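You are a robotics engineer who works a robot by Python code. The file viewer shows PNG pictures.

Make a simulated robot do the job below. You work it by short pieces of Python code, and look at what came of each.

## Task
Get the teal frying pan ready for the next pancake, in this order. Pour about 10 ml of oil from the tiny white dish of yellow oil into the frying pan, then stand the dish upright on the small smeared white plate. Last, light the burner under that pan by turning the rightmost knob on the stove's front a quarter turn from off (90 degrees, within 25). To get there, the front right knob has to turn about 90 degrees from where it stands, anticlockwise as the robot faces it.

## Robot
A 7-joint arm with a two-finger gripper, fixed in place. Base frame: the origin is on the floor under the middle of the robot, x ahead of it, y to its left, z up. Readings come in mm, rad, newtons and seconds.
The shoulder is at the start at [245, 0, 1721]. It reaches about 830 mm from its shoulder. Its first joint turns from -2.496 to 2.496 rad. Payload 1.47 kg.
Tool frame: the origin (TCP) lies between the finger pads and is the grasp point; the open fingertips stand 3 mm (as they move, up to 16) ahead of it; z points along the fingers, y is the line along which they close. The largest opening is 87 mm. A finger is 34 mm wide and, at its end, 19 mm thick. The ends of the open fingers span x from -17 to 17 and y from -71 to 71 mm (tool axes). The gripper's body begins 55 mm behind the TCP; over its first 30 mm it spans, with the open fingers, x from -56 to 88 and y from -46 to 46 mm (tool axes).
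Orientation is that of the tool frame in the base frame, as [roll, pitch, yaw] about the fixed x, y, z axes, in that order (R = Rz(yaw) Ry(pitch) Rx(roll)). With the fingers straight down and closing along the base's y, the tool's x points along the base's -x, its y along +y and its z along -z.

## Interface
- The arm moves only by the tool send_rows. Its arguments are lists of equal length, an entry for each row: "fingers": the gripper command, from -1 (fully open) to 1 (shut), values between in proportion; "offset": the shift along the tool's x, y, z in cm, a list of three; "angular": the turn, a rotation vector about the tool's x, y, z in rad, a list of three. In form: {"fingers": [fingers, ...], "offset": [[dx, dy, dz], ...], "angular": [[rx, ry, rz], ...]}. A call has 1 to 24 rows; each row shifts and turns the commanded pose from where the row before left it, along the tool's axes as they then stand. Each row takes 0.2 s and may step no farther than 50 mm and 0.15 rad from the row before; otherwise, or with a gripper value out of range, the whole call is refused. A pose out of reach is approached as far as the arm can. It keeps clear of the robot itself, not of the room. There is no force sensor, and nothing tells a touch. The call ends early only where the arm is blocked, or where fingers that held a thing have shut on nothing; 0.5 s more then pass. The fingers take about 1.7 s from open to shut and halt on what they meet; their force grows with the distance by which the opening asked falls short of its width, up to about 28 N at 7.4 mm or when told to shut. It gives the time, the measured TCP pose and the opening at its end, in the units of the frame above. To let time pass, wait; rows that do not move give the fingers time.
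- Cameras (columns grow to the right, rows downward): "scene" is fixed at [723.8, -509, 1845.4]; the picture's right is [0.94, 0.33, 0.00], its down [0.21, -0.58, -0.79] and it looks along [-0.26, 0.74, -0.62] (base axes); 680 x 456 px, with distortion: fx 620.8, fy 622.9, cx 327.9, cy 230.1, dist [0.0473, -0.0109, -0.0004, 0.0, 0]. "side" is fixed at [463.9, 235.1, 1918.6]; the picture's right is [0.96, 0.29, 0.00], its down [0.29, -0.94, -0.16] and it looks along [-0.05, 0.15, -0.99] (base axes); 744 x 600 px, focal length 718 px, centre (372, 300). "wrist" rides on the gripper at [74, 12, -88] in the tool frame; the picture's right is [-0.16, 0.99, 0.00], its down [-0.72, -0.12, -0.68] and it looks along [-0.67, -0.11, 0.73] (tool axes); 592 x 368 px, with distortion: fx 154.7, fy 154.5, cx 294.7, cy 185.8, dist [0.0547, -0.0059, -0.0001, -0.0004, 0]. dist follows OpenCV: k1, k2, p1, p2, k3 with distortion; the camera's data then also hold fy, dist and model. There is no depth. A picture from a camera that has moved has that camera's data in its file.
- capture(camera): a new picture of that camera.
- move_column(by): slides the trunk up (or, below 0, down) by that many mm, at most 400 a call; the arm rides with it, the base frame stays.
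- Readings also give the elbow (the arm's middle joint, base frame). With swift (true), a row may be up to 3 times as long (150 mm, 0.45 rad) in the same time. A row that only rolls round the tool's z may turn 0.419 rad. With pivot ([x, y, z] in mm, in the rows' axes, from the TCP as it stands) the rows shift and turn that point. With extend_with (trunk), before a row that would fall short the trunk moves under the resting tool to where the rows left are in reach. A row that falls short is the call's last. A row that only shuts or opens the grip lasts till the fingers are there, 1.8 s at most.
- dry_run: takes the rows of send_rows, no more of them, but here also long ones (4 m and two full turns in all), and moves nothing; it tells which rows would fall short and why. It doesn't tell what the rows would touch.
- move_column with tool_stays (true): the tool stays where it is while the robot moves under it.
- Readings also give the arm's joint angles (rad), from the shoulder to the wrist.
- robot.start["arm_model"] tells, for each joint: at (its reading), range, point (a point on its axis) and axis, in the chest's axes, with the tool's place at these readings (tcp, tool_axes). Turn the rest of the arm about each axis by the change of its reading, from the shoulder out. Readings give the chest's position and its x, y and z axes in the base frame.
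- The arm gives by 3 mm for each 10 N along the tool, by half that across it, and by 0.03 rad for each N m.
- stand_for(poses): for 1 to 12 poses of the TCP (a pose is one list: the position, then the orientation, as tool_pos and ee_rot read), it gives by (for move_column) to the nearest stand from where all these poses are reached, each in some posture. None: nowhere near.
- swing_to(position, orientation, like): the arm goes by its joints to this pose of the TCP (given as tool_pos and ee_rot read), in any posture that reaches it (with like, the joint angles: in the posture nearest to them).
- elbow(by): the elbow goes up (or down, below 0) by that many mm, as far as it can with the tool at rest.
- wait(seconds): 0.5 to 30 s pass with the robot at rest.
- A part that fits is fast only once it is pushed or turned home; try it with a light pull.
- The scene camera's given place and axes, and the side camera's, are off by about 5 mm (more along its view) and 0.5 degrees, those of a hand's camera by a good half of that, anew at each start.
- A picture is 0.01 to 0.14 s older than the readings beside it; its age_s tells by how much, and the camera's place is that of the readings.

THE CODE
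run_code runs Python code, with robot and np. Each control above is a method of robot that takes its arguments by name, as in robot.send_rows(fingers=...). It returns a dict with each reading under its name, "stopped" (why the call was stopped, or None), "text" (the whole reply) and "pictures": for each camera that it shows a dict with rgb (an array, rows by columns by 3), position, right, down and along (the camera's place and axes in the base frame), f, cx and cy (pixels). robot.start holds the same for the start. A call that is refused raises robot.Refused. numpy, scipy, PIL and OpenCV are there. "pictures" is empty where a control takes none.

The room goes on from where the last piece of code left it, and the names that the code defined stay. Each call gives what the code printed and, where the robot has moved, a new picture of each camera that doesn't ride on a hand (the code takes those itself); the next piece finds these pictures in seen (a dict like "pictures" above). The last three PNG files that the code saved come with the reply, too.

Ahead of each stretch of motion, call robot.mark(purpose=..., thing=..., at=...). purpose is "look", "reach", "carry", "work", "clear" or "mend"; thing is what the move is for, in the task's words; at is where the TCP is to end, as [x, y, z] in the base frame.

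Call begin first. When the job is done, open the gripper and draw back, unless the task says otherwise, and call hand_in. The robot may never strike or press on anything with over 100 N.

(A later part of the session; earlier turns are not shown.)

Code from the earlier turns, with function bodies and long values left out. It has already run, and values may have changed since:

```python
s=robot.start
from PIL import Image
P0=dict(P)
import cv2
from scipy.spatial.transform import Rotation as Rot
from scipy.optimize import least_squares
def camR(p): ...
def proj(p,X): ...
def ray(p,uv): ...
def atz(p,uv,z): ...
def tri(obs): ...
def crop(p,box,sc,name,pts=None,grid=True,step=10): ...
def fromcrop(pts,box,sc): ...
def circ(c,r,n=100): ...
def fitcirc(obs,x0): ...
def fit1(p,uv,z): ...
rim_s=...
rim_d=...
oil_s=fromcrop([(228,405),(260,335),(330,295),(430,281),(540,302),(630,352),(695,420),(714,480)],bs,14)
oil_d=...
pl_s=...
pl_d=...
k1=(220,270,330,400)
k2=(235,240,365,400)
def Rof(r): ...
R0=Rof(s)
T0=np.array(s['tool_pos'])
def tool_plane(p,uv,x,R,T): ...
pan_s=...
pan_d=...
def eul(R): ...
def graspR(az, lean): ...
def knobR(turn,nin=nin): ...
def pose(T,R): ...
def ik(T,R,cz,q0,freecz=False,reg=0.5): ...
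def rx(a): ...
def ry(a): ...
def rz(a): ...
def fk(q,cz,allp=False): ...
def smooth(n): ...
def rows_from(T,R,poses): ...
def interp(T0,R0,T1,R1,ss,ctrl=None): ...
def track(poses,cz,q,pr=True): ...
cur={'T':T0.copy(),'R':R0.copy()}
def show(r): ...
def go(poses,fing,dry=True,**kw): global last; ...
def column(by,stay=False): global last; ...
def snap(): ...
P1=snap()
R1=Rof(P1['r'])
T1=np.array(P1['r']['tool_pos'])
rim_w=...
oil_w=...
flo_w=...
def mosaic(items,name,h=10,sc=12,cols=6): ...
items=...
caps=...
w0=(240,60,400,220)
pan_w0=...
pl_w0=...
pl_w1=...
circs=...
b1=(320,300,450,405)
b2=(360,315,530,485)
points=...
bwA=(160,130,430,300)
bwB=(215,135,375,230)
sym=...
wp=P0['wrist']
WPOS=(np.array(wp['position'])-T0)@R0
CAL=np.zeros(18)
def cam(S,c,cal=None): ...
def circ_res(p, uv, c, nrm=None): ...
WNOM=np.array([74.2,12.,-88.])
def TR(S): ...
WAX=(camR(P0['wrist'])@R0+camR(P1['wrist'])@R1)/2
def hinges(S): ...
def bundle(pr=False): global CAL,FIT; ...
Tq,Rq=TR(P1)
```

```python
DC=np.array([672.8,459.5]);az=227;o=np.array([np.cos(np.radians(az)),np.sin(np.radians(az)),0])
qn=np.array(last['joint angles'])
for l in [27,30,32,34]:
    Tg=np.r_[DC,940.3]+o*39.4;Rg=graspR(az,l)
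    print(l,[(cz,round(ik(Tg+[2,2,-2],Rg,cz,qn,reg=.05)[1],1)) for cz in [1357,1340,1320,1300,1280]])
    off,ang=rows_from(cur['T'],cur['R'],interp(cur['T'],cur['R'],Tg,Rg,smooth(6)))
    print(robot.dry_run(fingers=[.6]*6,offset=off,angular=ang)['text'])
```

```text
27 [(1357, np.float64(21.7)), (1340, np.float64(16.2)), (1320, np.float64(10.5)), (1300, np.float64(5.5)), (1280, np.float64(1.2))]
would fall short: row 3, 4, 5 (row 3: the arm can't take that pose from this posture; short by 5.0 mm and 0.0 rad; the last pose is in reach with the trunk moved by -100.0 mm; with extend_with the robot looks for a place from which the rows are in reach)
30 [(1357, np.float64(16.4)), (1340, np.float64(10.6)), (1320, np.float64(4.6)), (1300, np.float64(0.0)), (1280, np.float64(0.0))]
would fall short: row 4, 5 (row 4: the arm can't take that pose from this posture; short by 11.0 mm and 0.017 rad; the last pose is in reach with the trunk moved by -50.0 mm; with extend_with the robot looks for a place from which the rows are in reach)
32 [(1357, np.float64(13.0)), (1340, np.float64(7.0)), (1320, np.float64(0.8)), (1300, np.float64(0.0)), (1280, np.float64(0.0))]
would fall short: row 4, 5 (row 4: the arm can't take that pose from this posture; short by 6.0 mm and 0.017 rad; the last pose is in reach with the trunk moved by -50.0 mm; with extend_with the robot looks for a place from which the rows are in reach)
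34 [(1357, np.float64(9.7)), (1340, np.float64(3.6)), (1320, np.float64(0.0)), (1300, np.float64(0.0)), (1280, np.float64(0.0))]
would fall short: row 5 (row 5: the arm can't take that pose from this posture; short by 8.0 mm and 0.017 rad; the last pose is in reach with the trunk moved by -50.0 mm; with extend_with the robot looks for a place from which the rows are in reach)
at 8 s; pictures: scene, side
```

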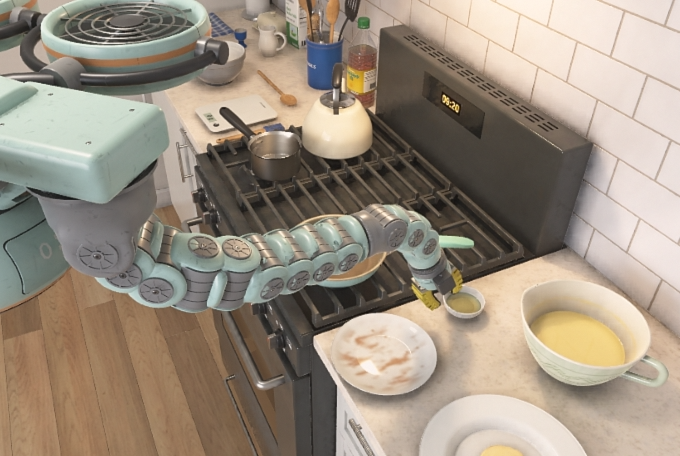

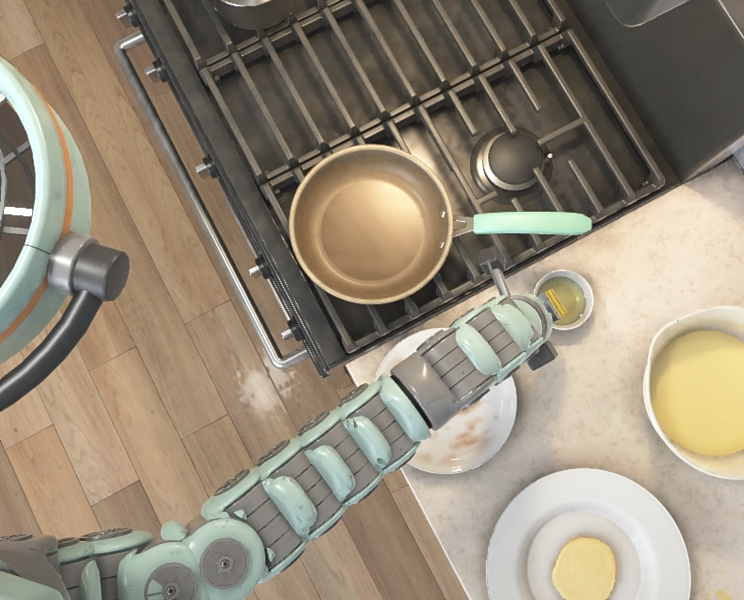

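```python
def fcmd(w): return 1-2*w/87.
Tg=np.r_[DC,940.3]+o*39.4;Rg=graspR(227,30)
robot.mark(purpose='reach',thing='tiny white dish of yellow oil',at=[float(v) for v in Tg])
column(-90.,True)
S=snap();print(TR(S)[0].round(1))
cur['T']=(TR(S)[0]+np.array(last['tool_pos']))/2
wall=o*np.sin(np.radians(20))+np.array([0,0,np.cos(np.radians(20))])
go(interp(cur['T'],cur['R'],Tg+17*wall,Rg,smooth(6)),0.62)
P2=snap();print(TR(P2)[0].round(1))
w=cam(P2,'wrist')
crop(w,(235,85,395,225),8,'a.png',[proj(w,circ(FIT['rim'][:3],FIT['rim'][3],60)),proj(w,circ(FIT['oil'][:3],FIT['oil'][3],60))])
crop(P2['scene'],(405,250,500,335),12,'b.png')
```

```text
None | time_s: 10.1 | tool_pos: [628.5, 414.1, 992.9] | ee_rot: [2.706, -0.001, 2.396] | width: 27.8 | joint angles: [-0.367, 0.414, -0.33, 0.157, -0.258, -0.497, 1.667] | elbow: [470.1, 221.3, 1158.3] | trunk travel left (down, up): [-642.0, 598.0] | chest position: [-0.3, -0.1, 1268.5] | chest axes: [[1.0, 0.0, 0.0], [0.0, 1.0, 0.0], [0.0, 0.0, 1.0]]
err [-0.3  0.6  1.7] [0.01 0.07 0.28]
[628.6 414.1 992.9]
None | time_s: 11.7 | tool_pos: [641.6, 428.4, 955.4] | ee_rot: [2.619, -0.001, 2.392] | width: 18.4 | joint angles: [-0.398, 0.408, -0.293, 0.11, -0.248, -0.4, 1.684] | elbow: [471.7, 222.1, 1139.4] | joints allow a turn about the tool's z of: [1.396, -4.712] | trunk travel left (down, up): [-642.0, 598.0] | chest position: [-0.3, -0.1, 1268.5] | chest axes: [[1.0, 0.0, 0.0], [0.0, 1.0, 0.0], [0.0, 0.0, 1.0]]
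err [-0.4  2.  -0.9] [-0.    0.08  0.05]
[640.1 427.7 955.9]
at 12 s; pictures: scene, side, a.png, b.png
```

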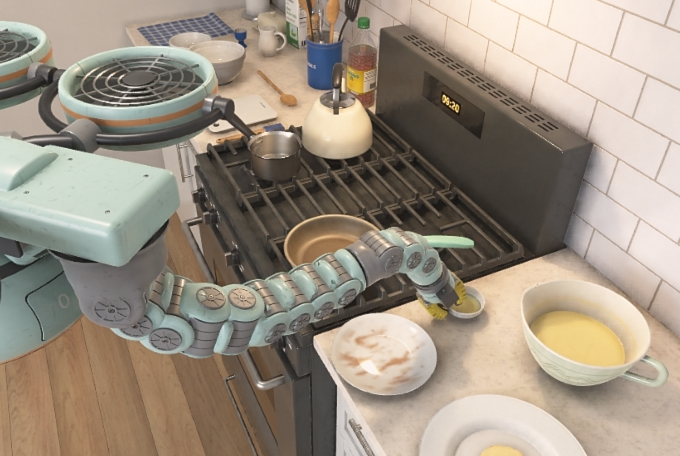

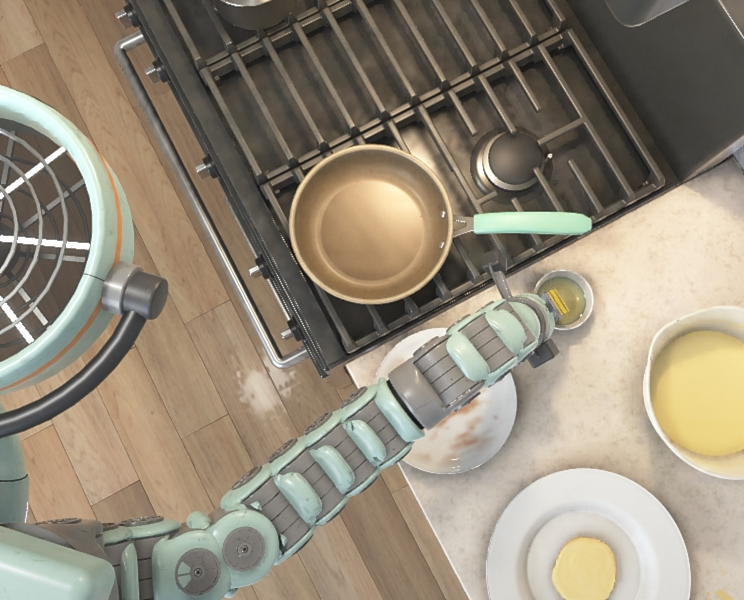

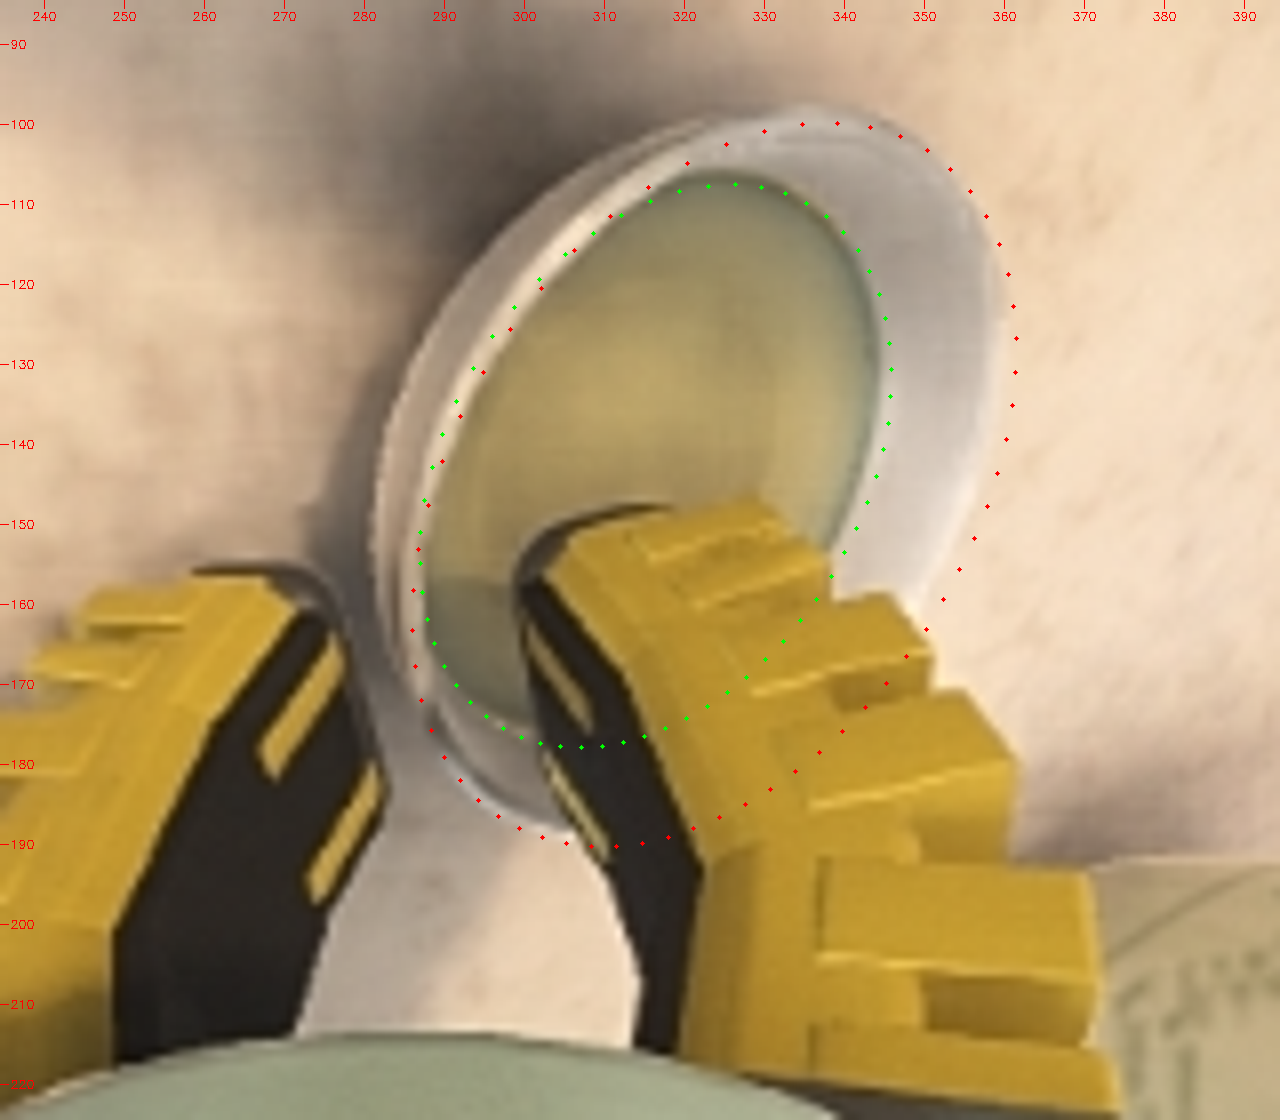

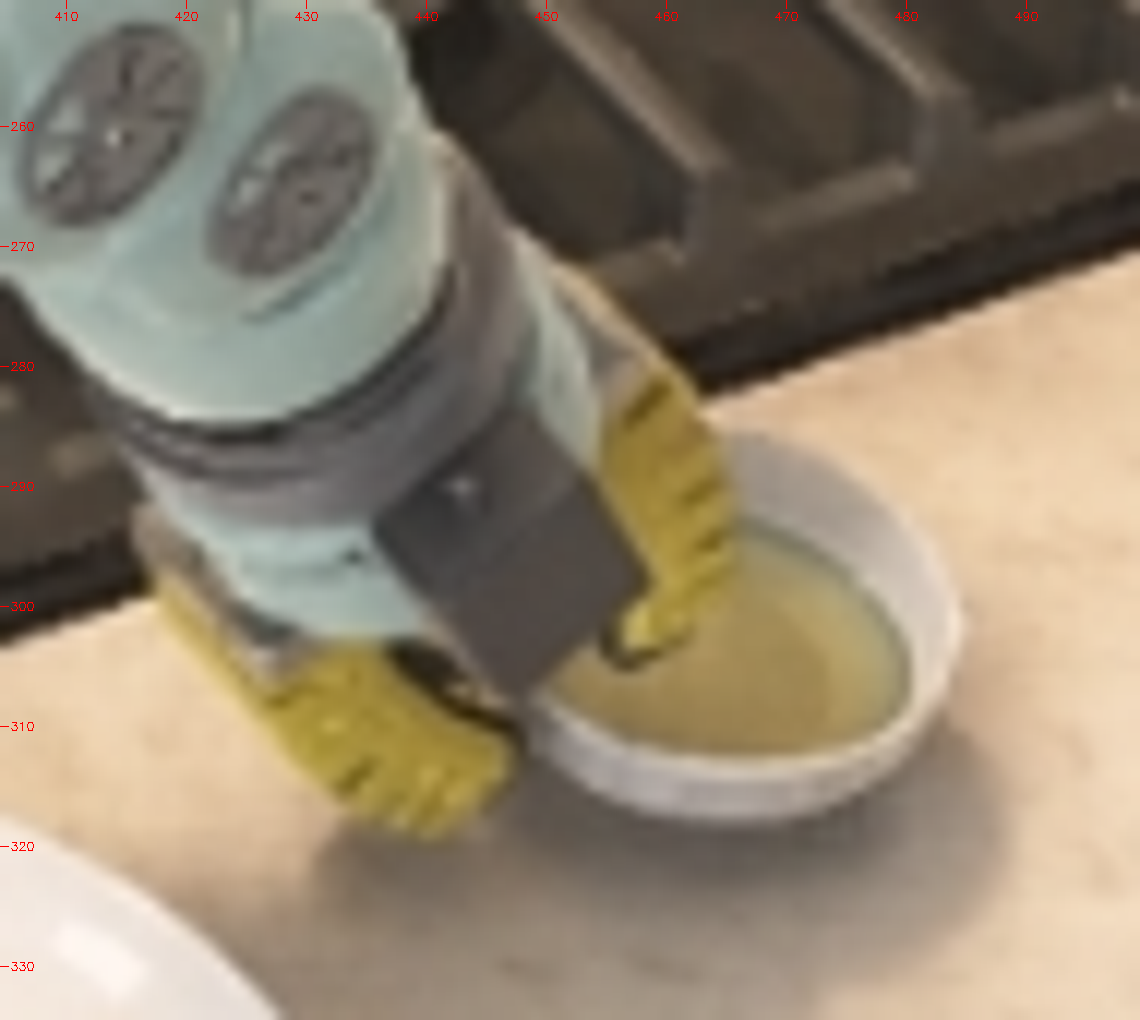

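```python
bw=(235,85,395,225)
rim_w2=fromcrop([(570,837),(510,818),(455,770),(418,705),(398,610),(403,510),(437,405),(495,305),(580,215),(660,155),(740,117),(810,103),(880,115),(950,165),(995,240),(1008,340),(995,450),(945,570)],bw,8)
oil_w2=fromcrop([(525,728),(475,700),(440,660),(690,175),(730,169),(780,180),(830,215),(865,275),(880,350),(872,440),(848,515)],bw,8)
T2,R2=TR(P2);w=cam(P2,'wrist')
r=least_squares(lambda d:np.r_[circ_res(w,rim_w2,FIT['rim']+np.r_[d,0]),circ_res(w,oil_w2,FIT['oil']+np.r_[d,0])],np.zeros(3))
print(r.x.round(1),r.fun.std(),'dish rel TCP',(FIT['rim'][:3]+r.x-T2).round(1),'planned',(np.r_[DC,944.1]-cur['T']).round(1))
from scipy.ndimage import map_coordinates,gaussian_filter
def samp(p,X,ch=None):
    uv=proj(p,X);g=p['rgb'].astype(float);g=g.mean(2) if ch is None else g@np.array(ch)
    return map_coordinates(g,[uv[:,1],uv[:,0]],order=3,mode='nearest')
gx,gy=np.meshgrid(np.arange(680,770,1.),np.arange(290,390,1.))
for z in range(905,926,2):
    X=np.c_[gx.ravel(),gy.ravel(),np.full(gx.size,z)];I=[]
    for p in [cam(P0,'scene'),cam(P0,'side')]:
        a=samp(p,X).reshape(gx.shape);I.append((gaussian_filter(a,1.5)-gaussian_filter(a,5))[8:-8,8:-8].ravel())
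    print(z,np.corrcoef(I)[0,1].round(3),end='; ')
```

```text
[-1.6  0.6 -1.3] 0.3313776123160883 dish rel TCP [ 30.7  32.6 -13.1] planned [ 30.8  33.1 -12.2]
905 -0.112; 907 -0.008; 909 0.221; 911 0.558; 913 0.858; 915 0.932; 917 0.725; 919 0.371; 921 0.064; 923 -0.101; 925 -0.143;
at 12 s; pictures: none, as the robot has not moved
```

```python
Tg=Tg+[0,-0.3,-0.7]
robot.mark(purpose='reach',thing='tiny white dish of yellow oil',at=[float(v) for v in Tg])
go(interp(cur['T'],cur['R'],Tg,Rg,smooth(4))+[(Tg,Rg)],[0.62]*4+[1.0])
P3=snap();print(TR(P3)[0].round(1))
w=cam(P3,'wrist')
crop(w,(235,85,395,225),8,'a.png',[proj(w,circ(FIT['rim'][:3],FIT['rim'][3],60)),proj(w,circ(FIT['oil'][:3],FIT['oil'][3],60))])
w=cam(P3,'scene')
crop(w,(405,250,500,335),12,'b.png',[proj(w,circ(FIT['rim'][:3],FIT['rim'][3],60)),proj(w,circ(FIT['oil'][:3],FIT['oil'][3],60))])
```

```text
None | time_s: 13.6 | tool_pos: [643.9, 429.7, 938.4] | ee_rot: [2.622, -0.002, 2.393] | width: 0.0 | joint angles: [-0.44, 0.435, -0.258, 0.058, -0.195, -0.351, 1.705] | elbow: [481.9, 223.0, 1142.4] | joints allow a turn about the tool's z of: [1.396, -4.712] | trunk travel left (down, up): [-642.0, 598.0] | chest position: [-0.4, -0.1, 1268.4] | chest axes: [[1.0, 0.0, -0.0001], [0.0, 1.0, -0.0001], [0.0001, 0.0001, 1.0]]
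err [-2.  -0.7 -1.2] [-0.09  0.24  0.11]
[644.9 430.5 939.6]
at 15 s; pictures: scene, side, a.png, b.png
```

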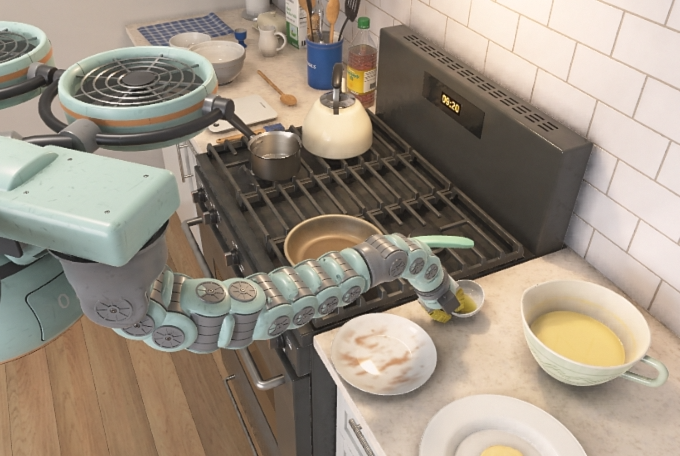

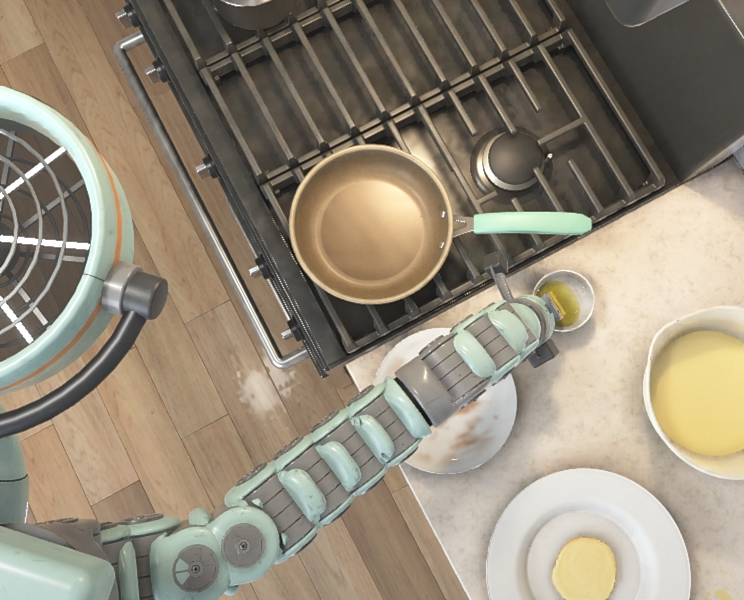

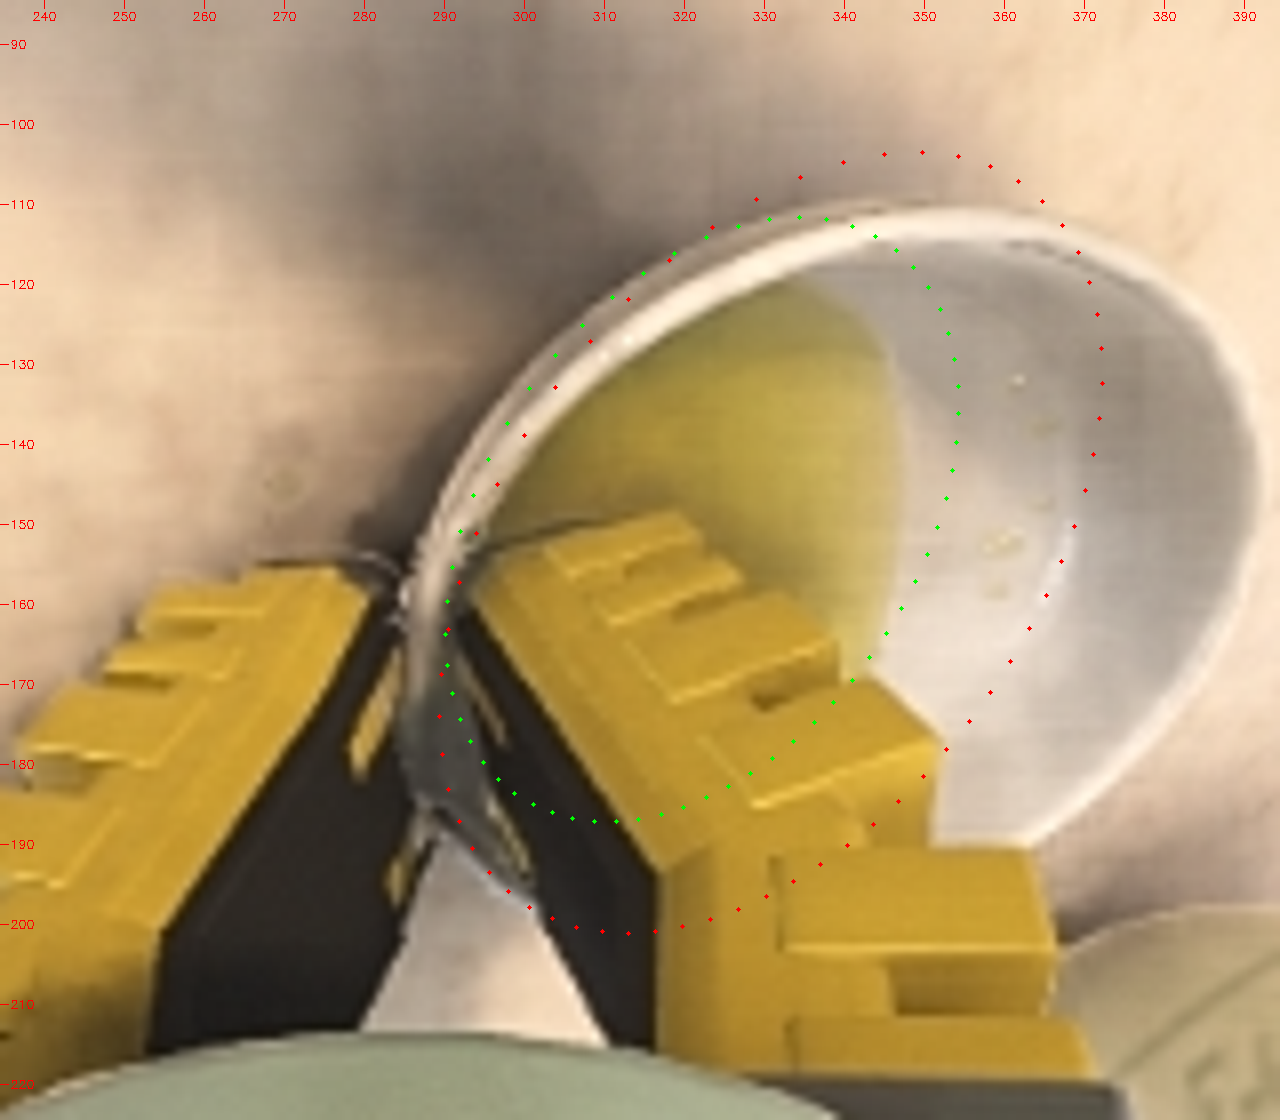

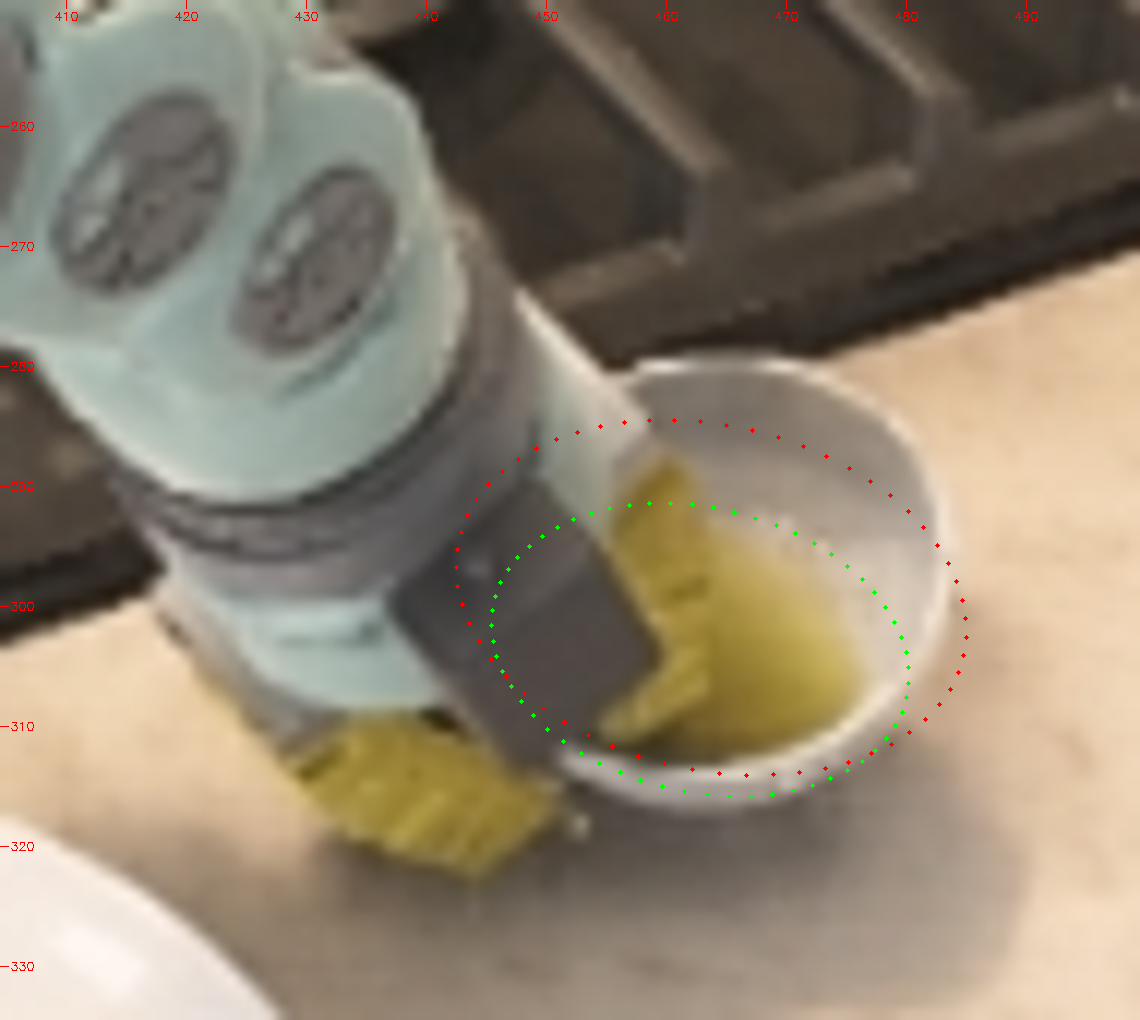

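```python
def nrm_of(a,b):
    n=np.array([np.tan(np.radians(a)),np.tan(np.radians(b)),1.]);return n/np.linalg.norm(n)
def fitrim(obs,c0,rad=42.5,t0=(0,0)):
    r=least_squares(lambda x:np.concatenate([circ_res(p,uv,np.r_[x[:3],rad],nrm_of(*x[3:])) for p,uv in obs]),np.r_[c0,t0])
    n=nrm_of(*r.x[3:]);print('centre',r.x[:3].round(1),'tilt',np.degrees(np.arccos(n[2])).round(1),'toward az',(np.degrees(np.arctan2(n[1],n[0]))%360).round(),'res',r.fun.std().round(2))
    return r.x[:3],n
rim_w3=fromcrop([(530,905),(470,858),(420,795),(400,720),(410,620),(445,510),(490,425),(560,350),(650,285),(760,235),(860,213),(950,207),(1050,220),(1150,265),(1225,340),(1265,450),(1255,570),(1200,690),(1110,795),(1045,845)],(235,85),8)
rim_s3=fromcrop([(620,375),(730,350),(840,378),(915,440),(952,540),(935,640),(870,730),(770,778),(660,782),(570,760)],(405,250),12)
c3,n3=fitrim([(cam(P3,'wrist'),rim_w3),(cam(P3,'scene'),rim_s3)],[670,457,955],t0=(-10,-10))
tilt=np.degrees(np.arctan2(n3@o,n3[2]));print('tilt toward hand',tilt)
tilt=float(np.clip(tilt,10,22))
Tl=Tg+o*(tilt*3.3+6)+[0,0,65];Rl=graspR(227,30-tilt)
robot.mark(purpose='carry',thing='tiny white dish of yellow oil',at=[float(v) for v in Tl])
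go(interp(cur['T'],cur['R'],Tl,Rl,smooth(11)),1.0)
P4=snap()
crop(P4['wrist'],(235,85,395,225),8,'a.png')
crop(P4['scene'],(380,250,510,350),10,'b.png')
crop(P4['side'],(480,260,610,380),9,'c.png')
```

```text
centre [670.4 456.4 952. ] tilt 24.0 toward az 224.0 res 0.41
tilt toward hand 23.939823908663506
None | time_s: 17.3 | tool_pos: [593.0, 371.7, 1002.6] | ee_rot: [3.005, -0.002, 2.388] | width: 0.0 | joint angles: [-0.265, 0.485, -0.38, 0.099, -0.106, -0.585, 1.742] | elbow: [485.7, 216.5, 1202.6] | joints allow a turn about the tool's z of: [1.396, -4.712] | trunk travel left (down, up): [-642.0, 598.0] | chest position: [-0.3, -0.2, 1268.5] | chest axes: [[1.0, 0.0, 0.0], [0.0, 1.0, -0.0001], [0.0, 0.0001, 1.0]]
err [ 0.7 -1.2 -2. ] [-0.05  0.2  -0.18]
at 19 s; pictures: scene, side, a.png, b.png, c.png
```

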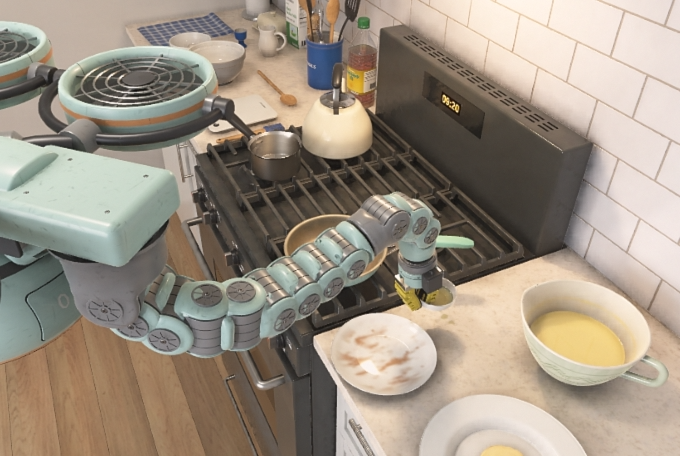

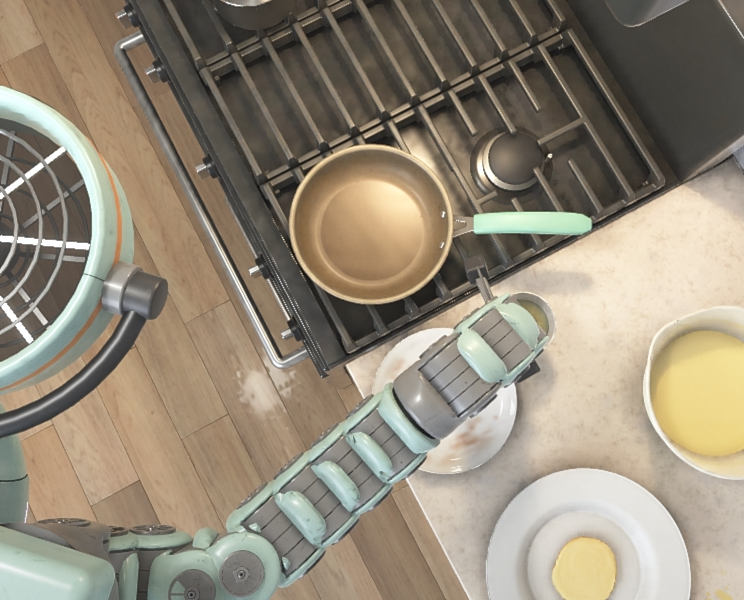

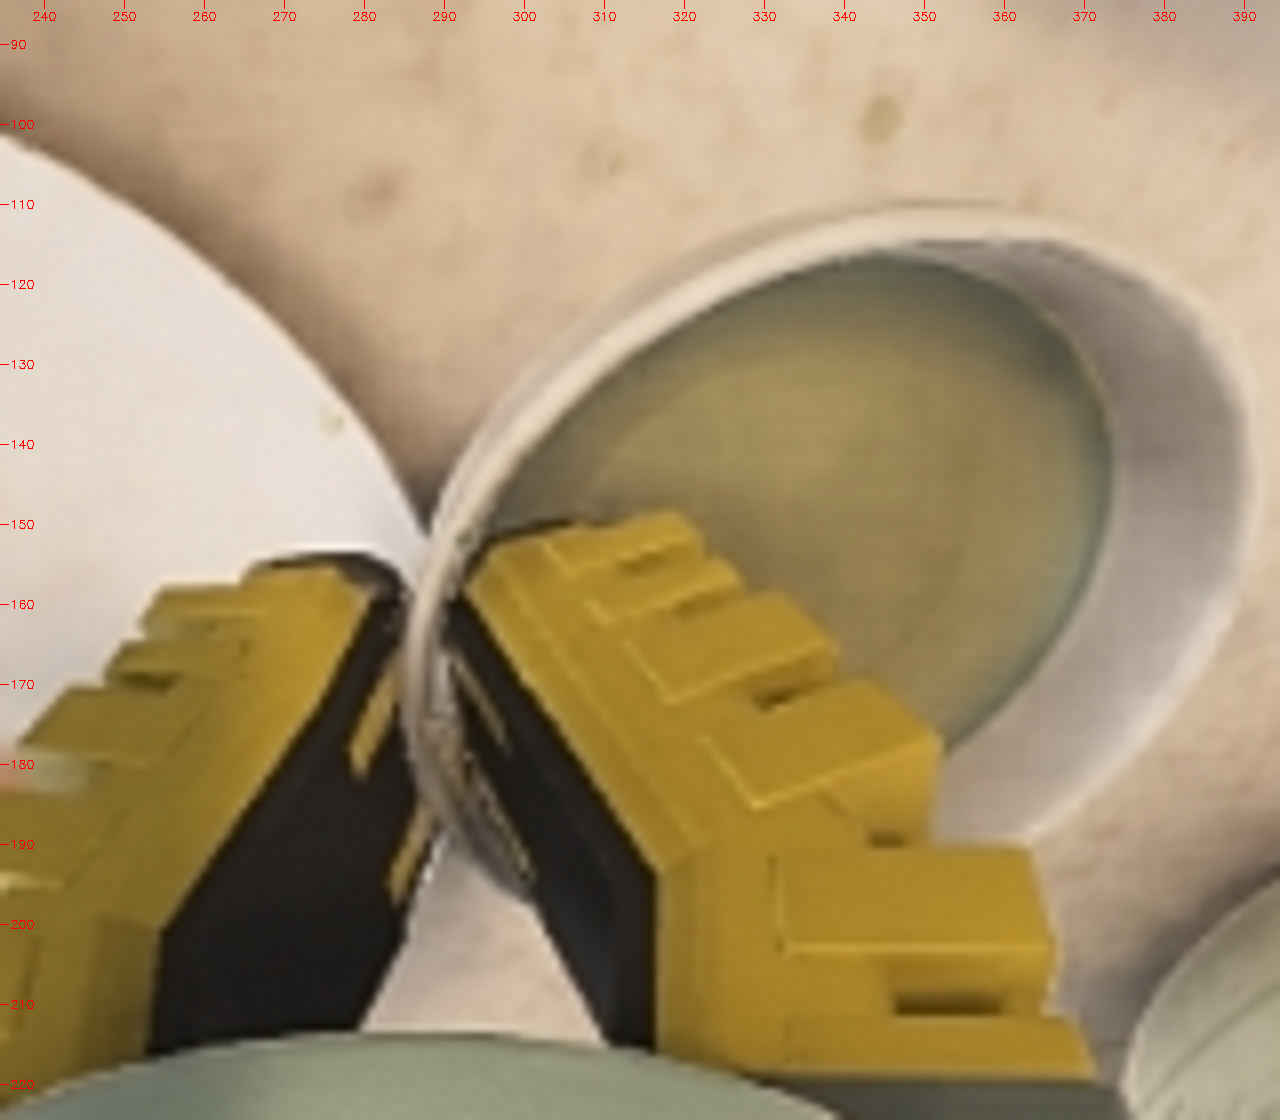

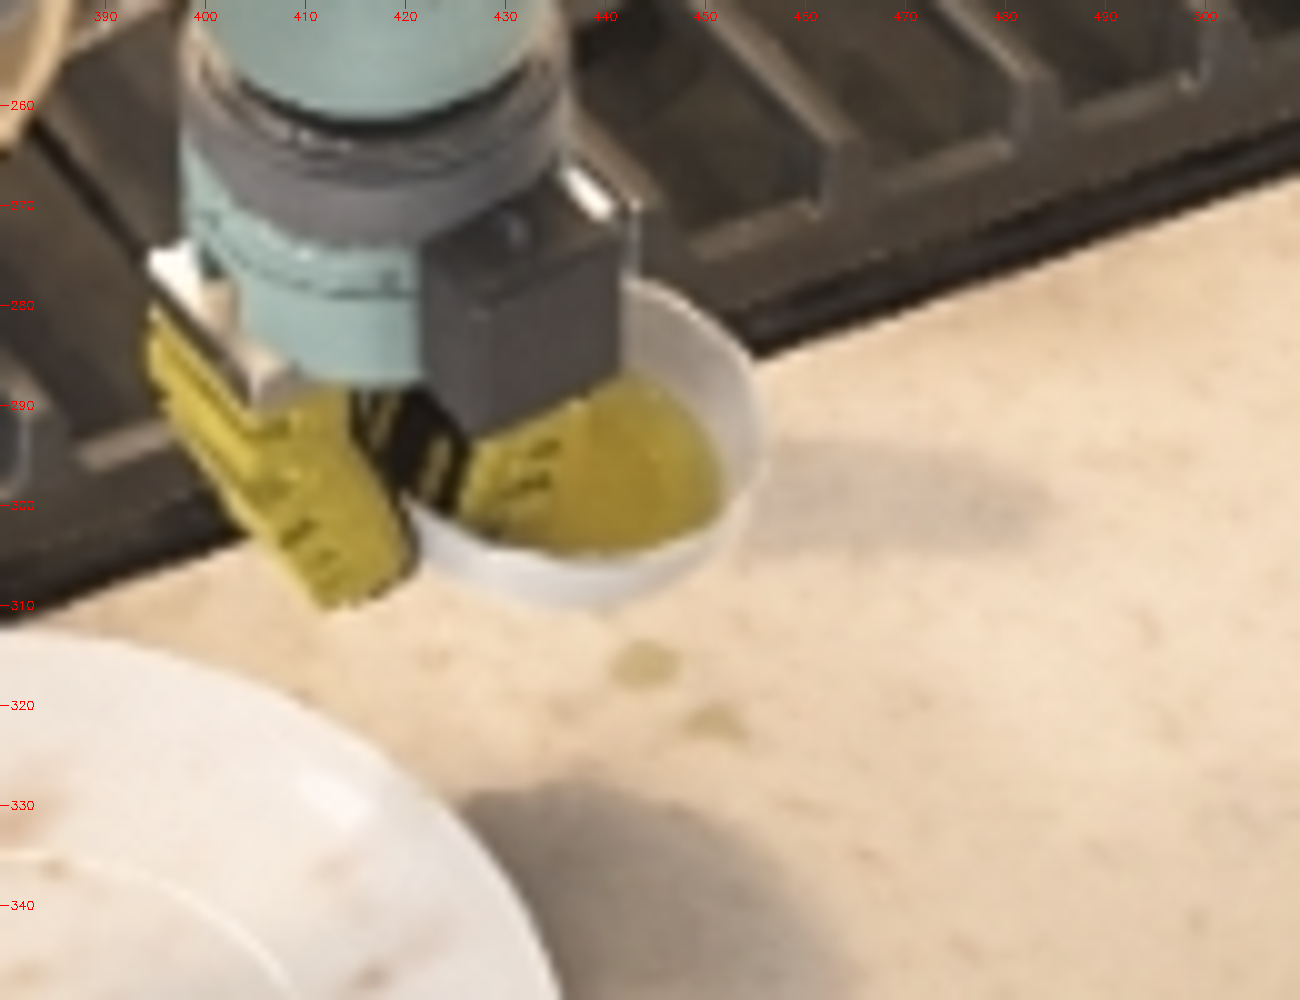

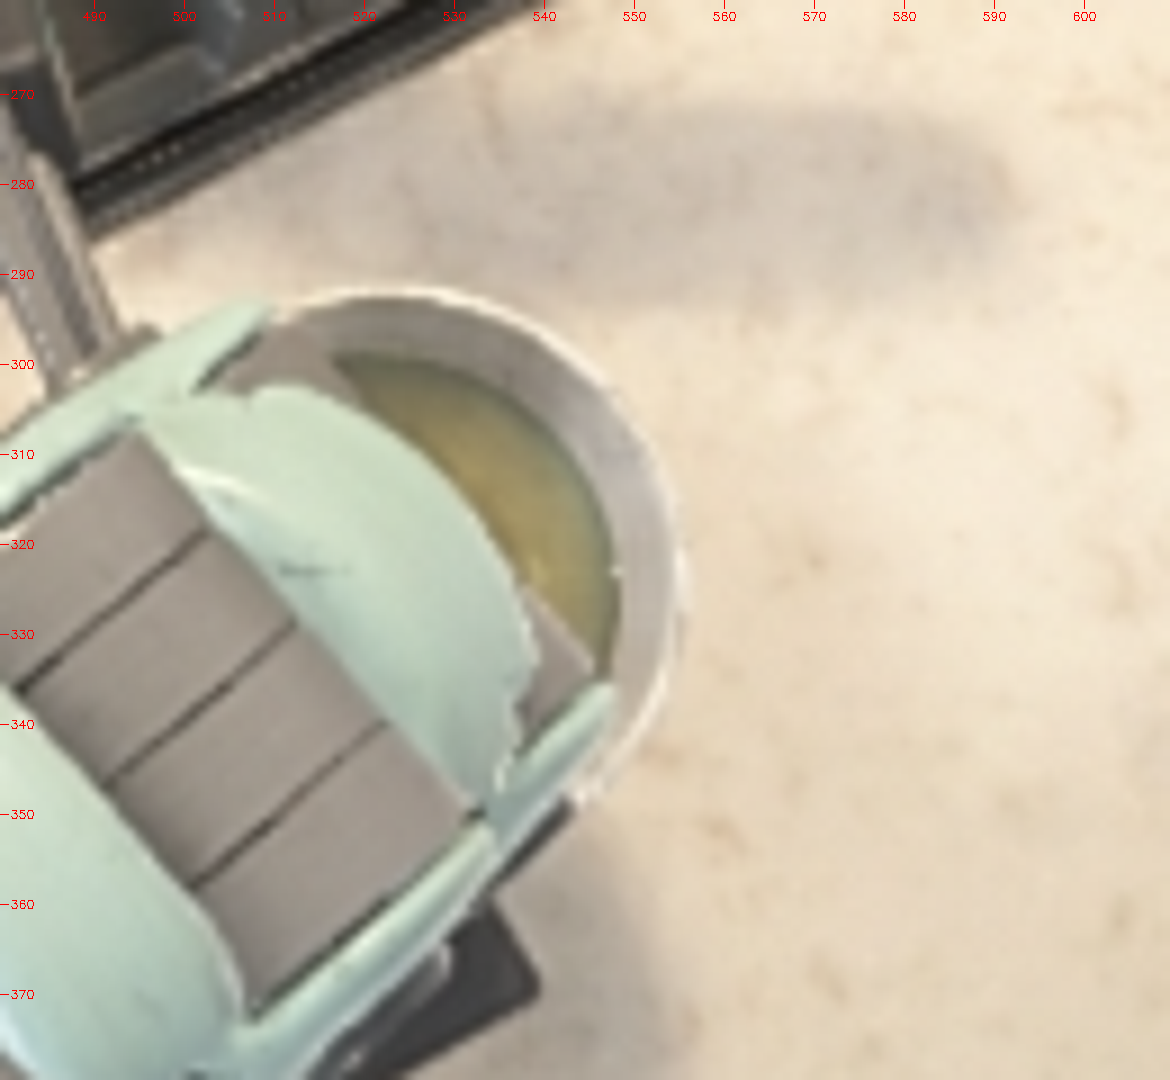

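```python
rim_w4=fromcrop([(525,902),(470,862),(425,795),(404,720),(411,620),(447,510),(492,430),(565,352),(655,287),(760,236),(860,211),(950,204),(1050,216),(1150,263),(1222,340),(1259,450),(1250,565),(1198,685),(1110,790),(1045,842)],(235,85),8)
oil_w4=fromcrop([(880,255),(950,265),(1020,295),(1075,348),(1107,420),(1113,490),(1098,570),(1060,640),(1005,705),(950,748)],(235,85),8)
flo_w4=fromcrop([(600,465),(670,398),(750,360),(830,348),(900,372),(945,430),(958,500),(940,580),(890,655)],(235,85),8)
rim_s4=fromcrop([(645,278),(705,305),(752,360),(770,430),(748,500),(690,548),(600,565),(510,552),(440,522)],(380,250),10)
oil_s4=fromcrop([(630,370),(675,395),(708,435),(723,480)],(380,250),10)
rim_d4=fromcrop([(290,303),(390,284),(490,298),(580,348),(650,435),(688,560),(678,660),(640,750),(595,805)],(480,260),9)
oil_d4=fromcrop([(340,353),(420,357),(500,388),(565,450),(605,525),(620,600),(612,665)],(480,260),9)
W4,S4,D4=cam(P4,'wrist'),cam(P4,'scene'),cam(P4,'side')
c4,n4=fitrim([(W4,rim_w4),(S4,rim_s4),(D4,rim_d4)],[620,400,1002])
c4w,n4w=fitrim([(W4,rim_w4)],[620,400,1002])
fitrim([(S4,rim_s4),(D4,rim_d4)],[620,400,1002])
T4,R4=TR(P4);T3,R3=TR(P3)
print('in tool',((c4-T4)@R4).round(1),(n4@R4).round(3),((c4w-T4)@R4).round(1),(n4w@R4).round(3),((c3-T3)@R3).round(1),(n3@R3).round(3))
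r=least_squares(lambda x:np.concatenate([circ_res(p,uv,x) for p,uv in [(W4,oil_w4),(S4,oil_s4),(D4,oil_d4)]]),np.r_[c4-[0,0,13],35]);print('oil',(r.x-np.r_[c4,0]).round(1),r.fun.std())
r=least_squares(lambda x:circ_res(W4,flo_w4,np.r_[c4-n4*x[0],x[1]],n4),[25,23]);print('floor',r.x,r.fun.std())
r=least_squares(lambda x:circ_res(cam(P1,'wrist'),flo_w,np.r_[FIT['rim'][:3]-[0,0,x[0]],x[1]]),[25,23]);print('floor1',r.x,r.fun.std())
def enh(p,box,sc,name,lo,hi,ch=2):
    q=dict(p);g=p['rgb'].astype(float);g=g[...,ch] if ch is not None else g.mean(2)
    q['rgb']=np.repeat(np.clip((g-lo)/(hi-lo)*255,0,255).astype(np.uint8)[...,None],3,2);crop(q,box,sc,name)
enh(P4['wrist'],(275,95,400,200),10,'a.png',85,150,None)
enh(P1['wrist'],(275,75,370,180),10,'b.png',120,190,None)
enh(P0['side'],(520,258,606,344),11,'c.png',120,165,None)
```

```text
centre [ 618.9  401.1 1002. ] tilt 2.0 toward az 148.0 res 0.46
centre [ 619.1  401.1 1001.5] tilt 2.1 toward az 155.0 res 0.22
centre [ 618.5  399.  1007.3] tilt 4.4 toward az 341.0 res 0.25
in tool [-1.2 37.9  7.3] [ 0.037  0.129 -0.991] [-1.4 38.   7.8] [ 0.039  0.125 -0.991] [-1.1 37.7  7.2] [ 0.024  0.102 -0.995]
oil [  0.1  -0.3 -12.9  35.3] 0.6102156903863855
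floor [21.80588672 23.3935228 ] 0.4977876062690149
floor1 [21.71840316 23.6485084 ] 1.1835062973599206
at 19 s; pictures: a.png, b.png, c.png
```

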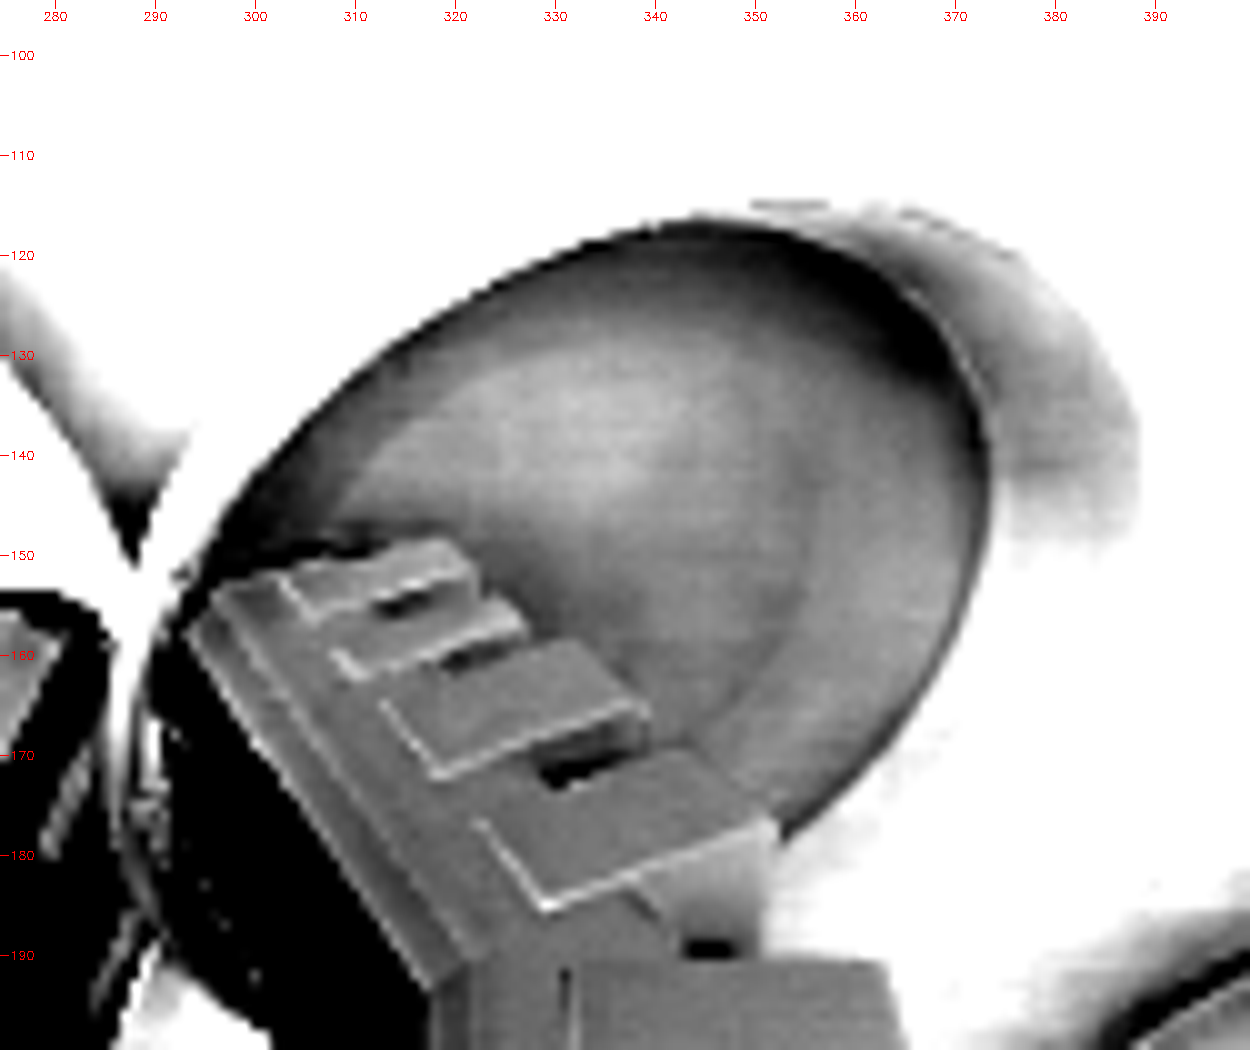

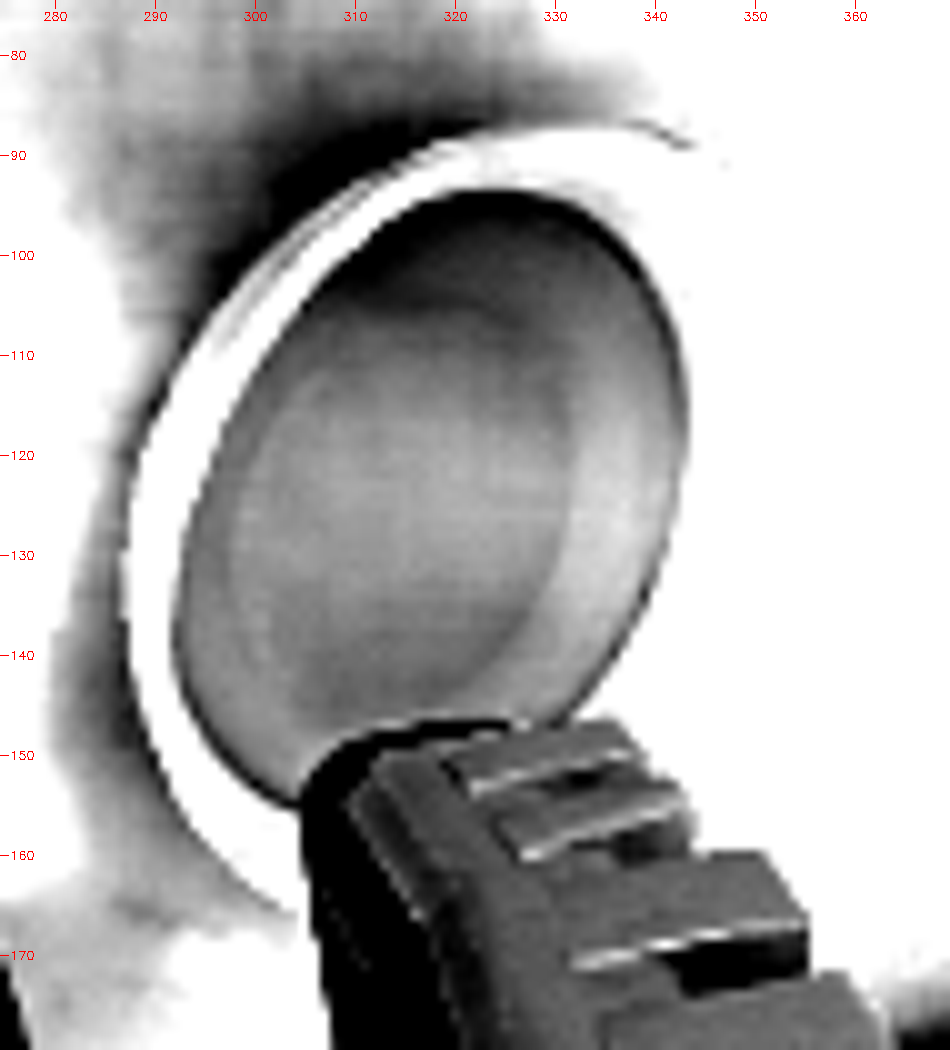

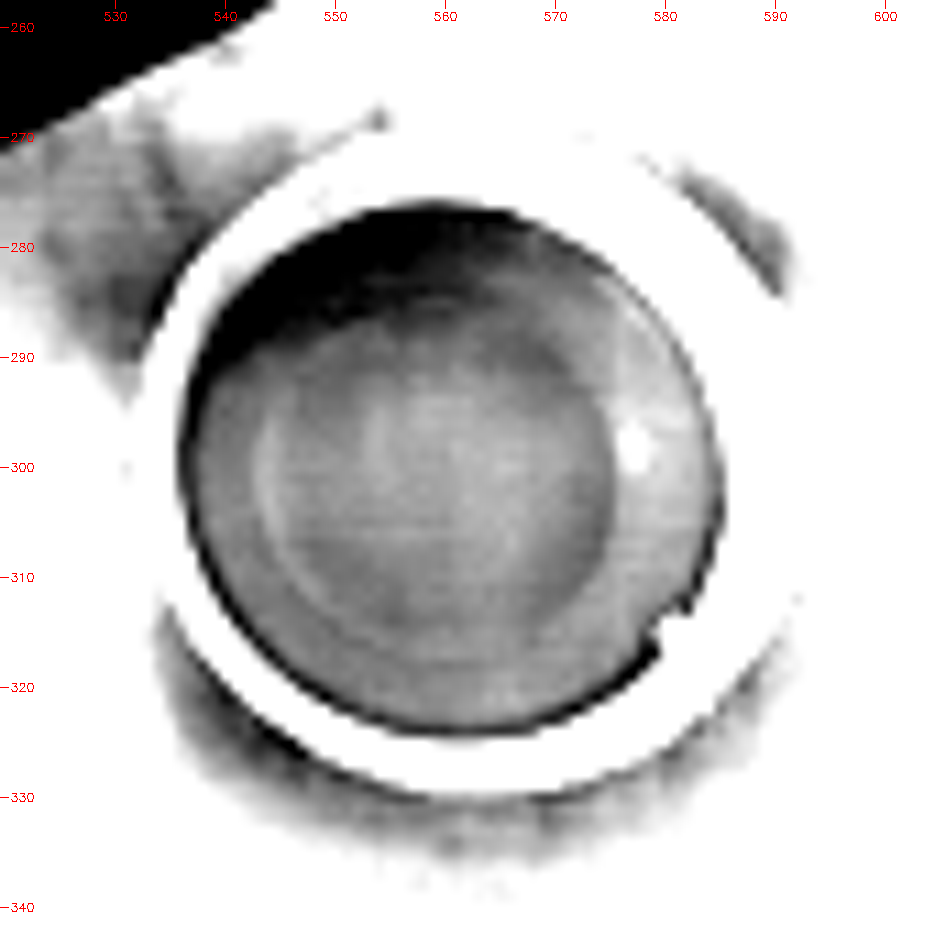

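```python
W3=cam(P3,'wrist')
def circ3(c,n,r,N=60):
    a=np.cross(n,[1,0,0]);a/=np.linalg.norm(a);b=np.cross(n,a);t=np.linspace(0,2*np.pi,N,endpoint=False)
    return c+r*(np.outer(np.cos(t),a)+np.outer(np.sin(t),b))
c3w,n3w=fitrim([(W3,rim_w3)],c3,t0=(-10,-10))
enh(P3['wrist'],(275,95,400,200),10,'a.png',140,230,None)
crop(W3,(275,95,400,200),10,'b.png',[proj(W3,circ3(c3w,n3w,42.5)),proj(W3,circ3(c3w-22*n3w,n3w,23.5)),proj(W3,circ3(c3w-26*n3w,n3w,23.5))])
D3=cam(P3,'side')
crop(D3,(520,258,606,344),11,'c.png',[proj(D3,circ3(c3,n3,42.5,30)),proj(D3,circ3(c3-22*n3,n3,23.5,20)),proj(D3,circ3(c3-26*n3,n3,23.5,20))])
```

```text
centre [670.6 456.4 951.9] tilt 23.9 toward az 223.0 res 0.38
at 19 s; pictures: a.png, b.png, c.png
```

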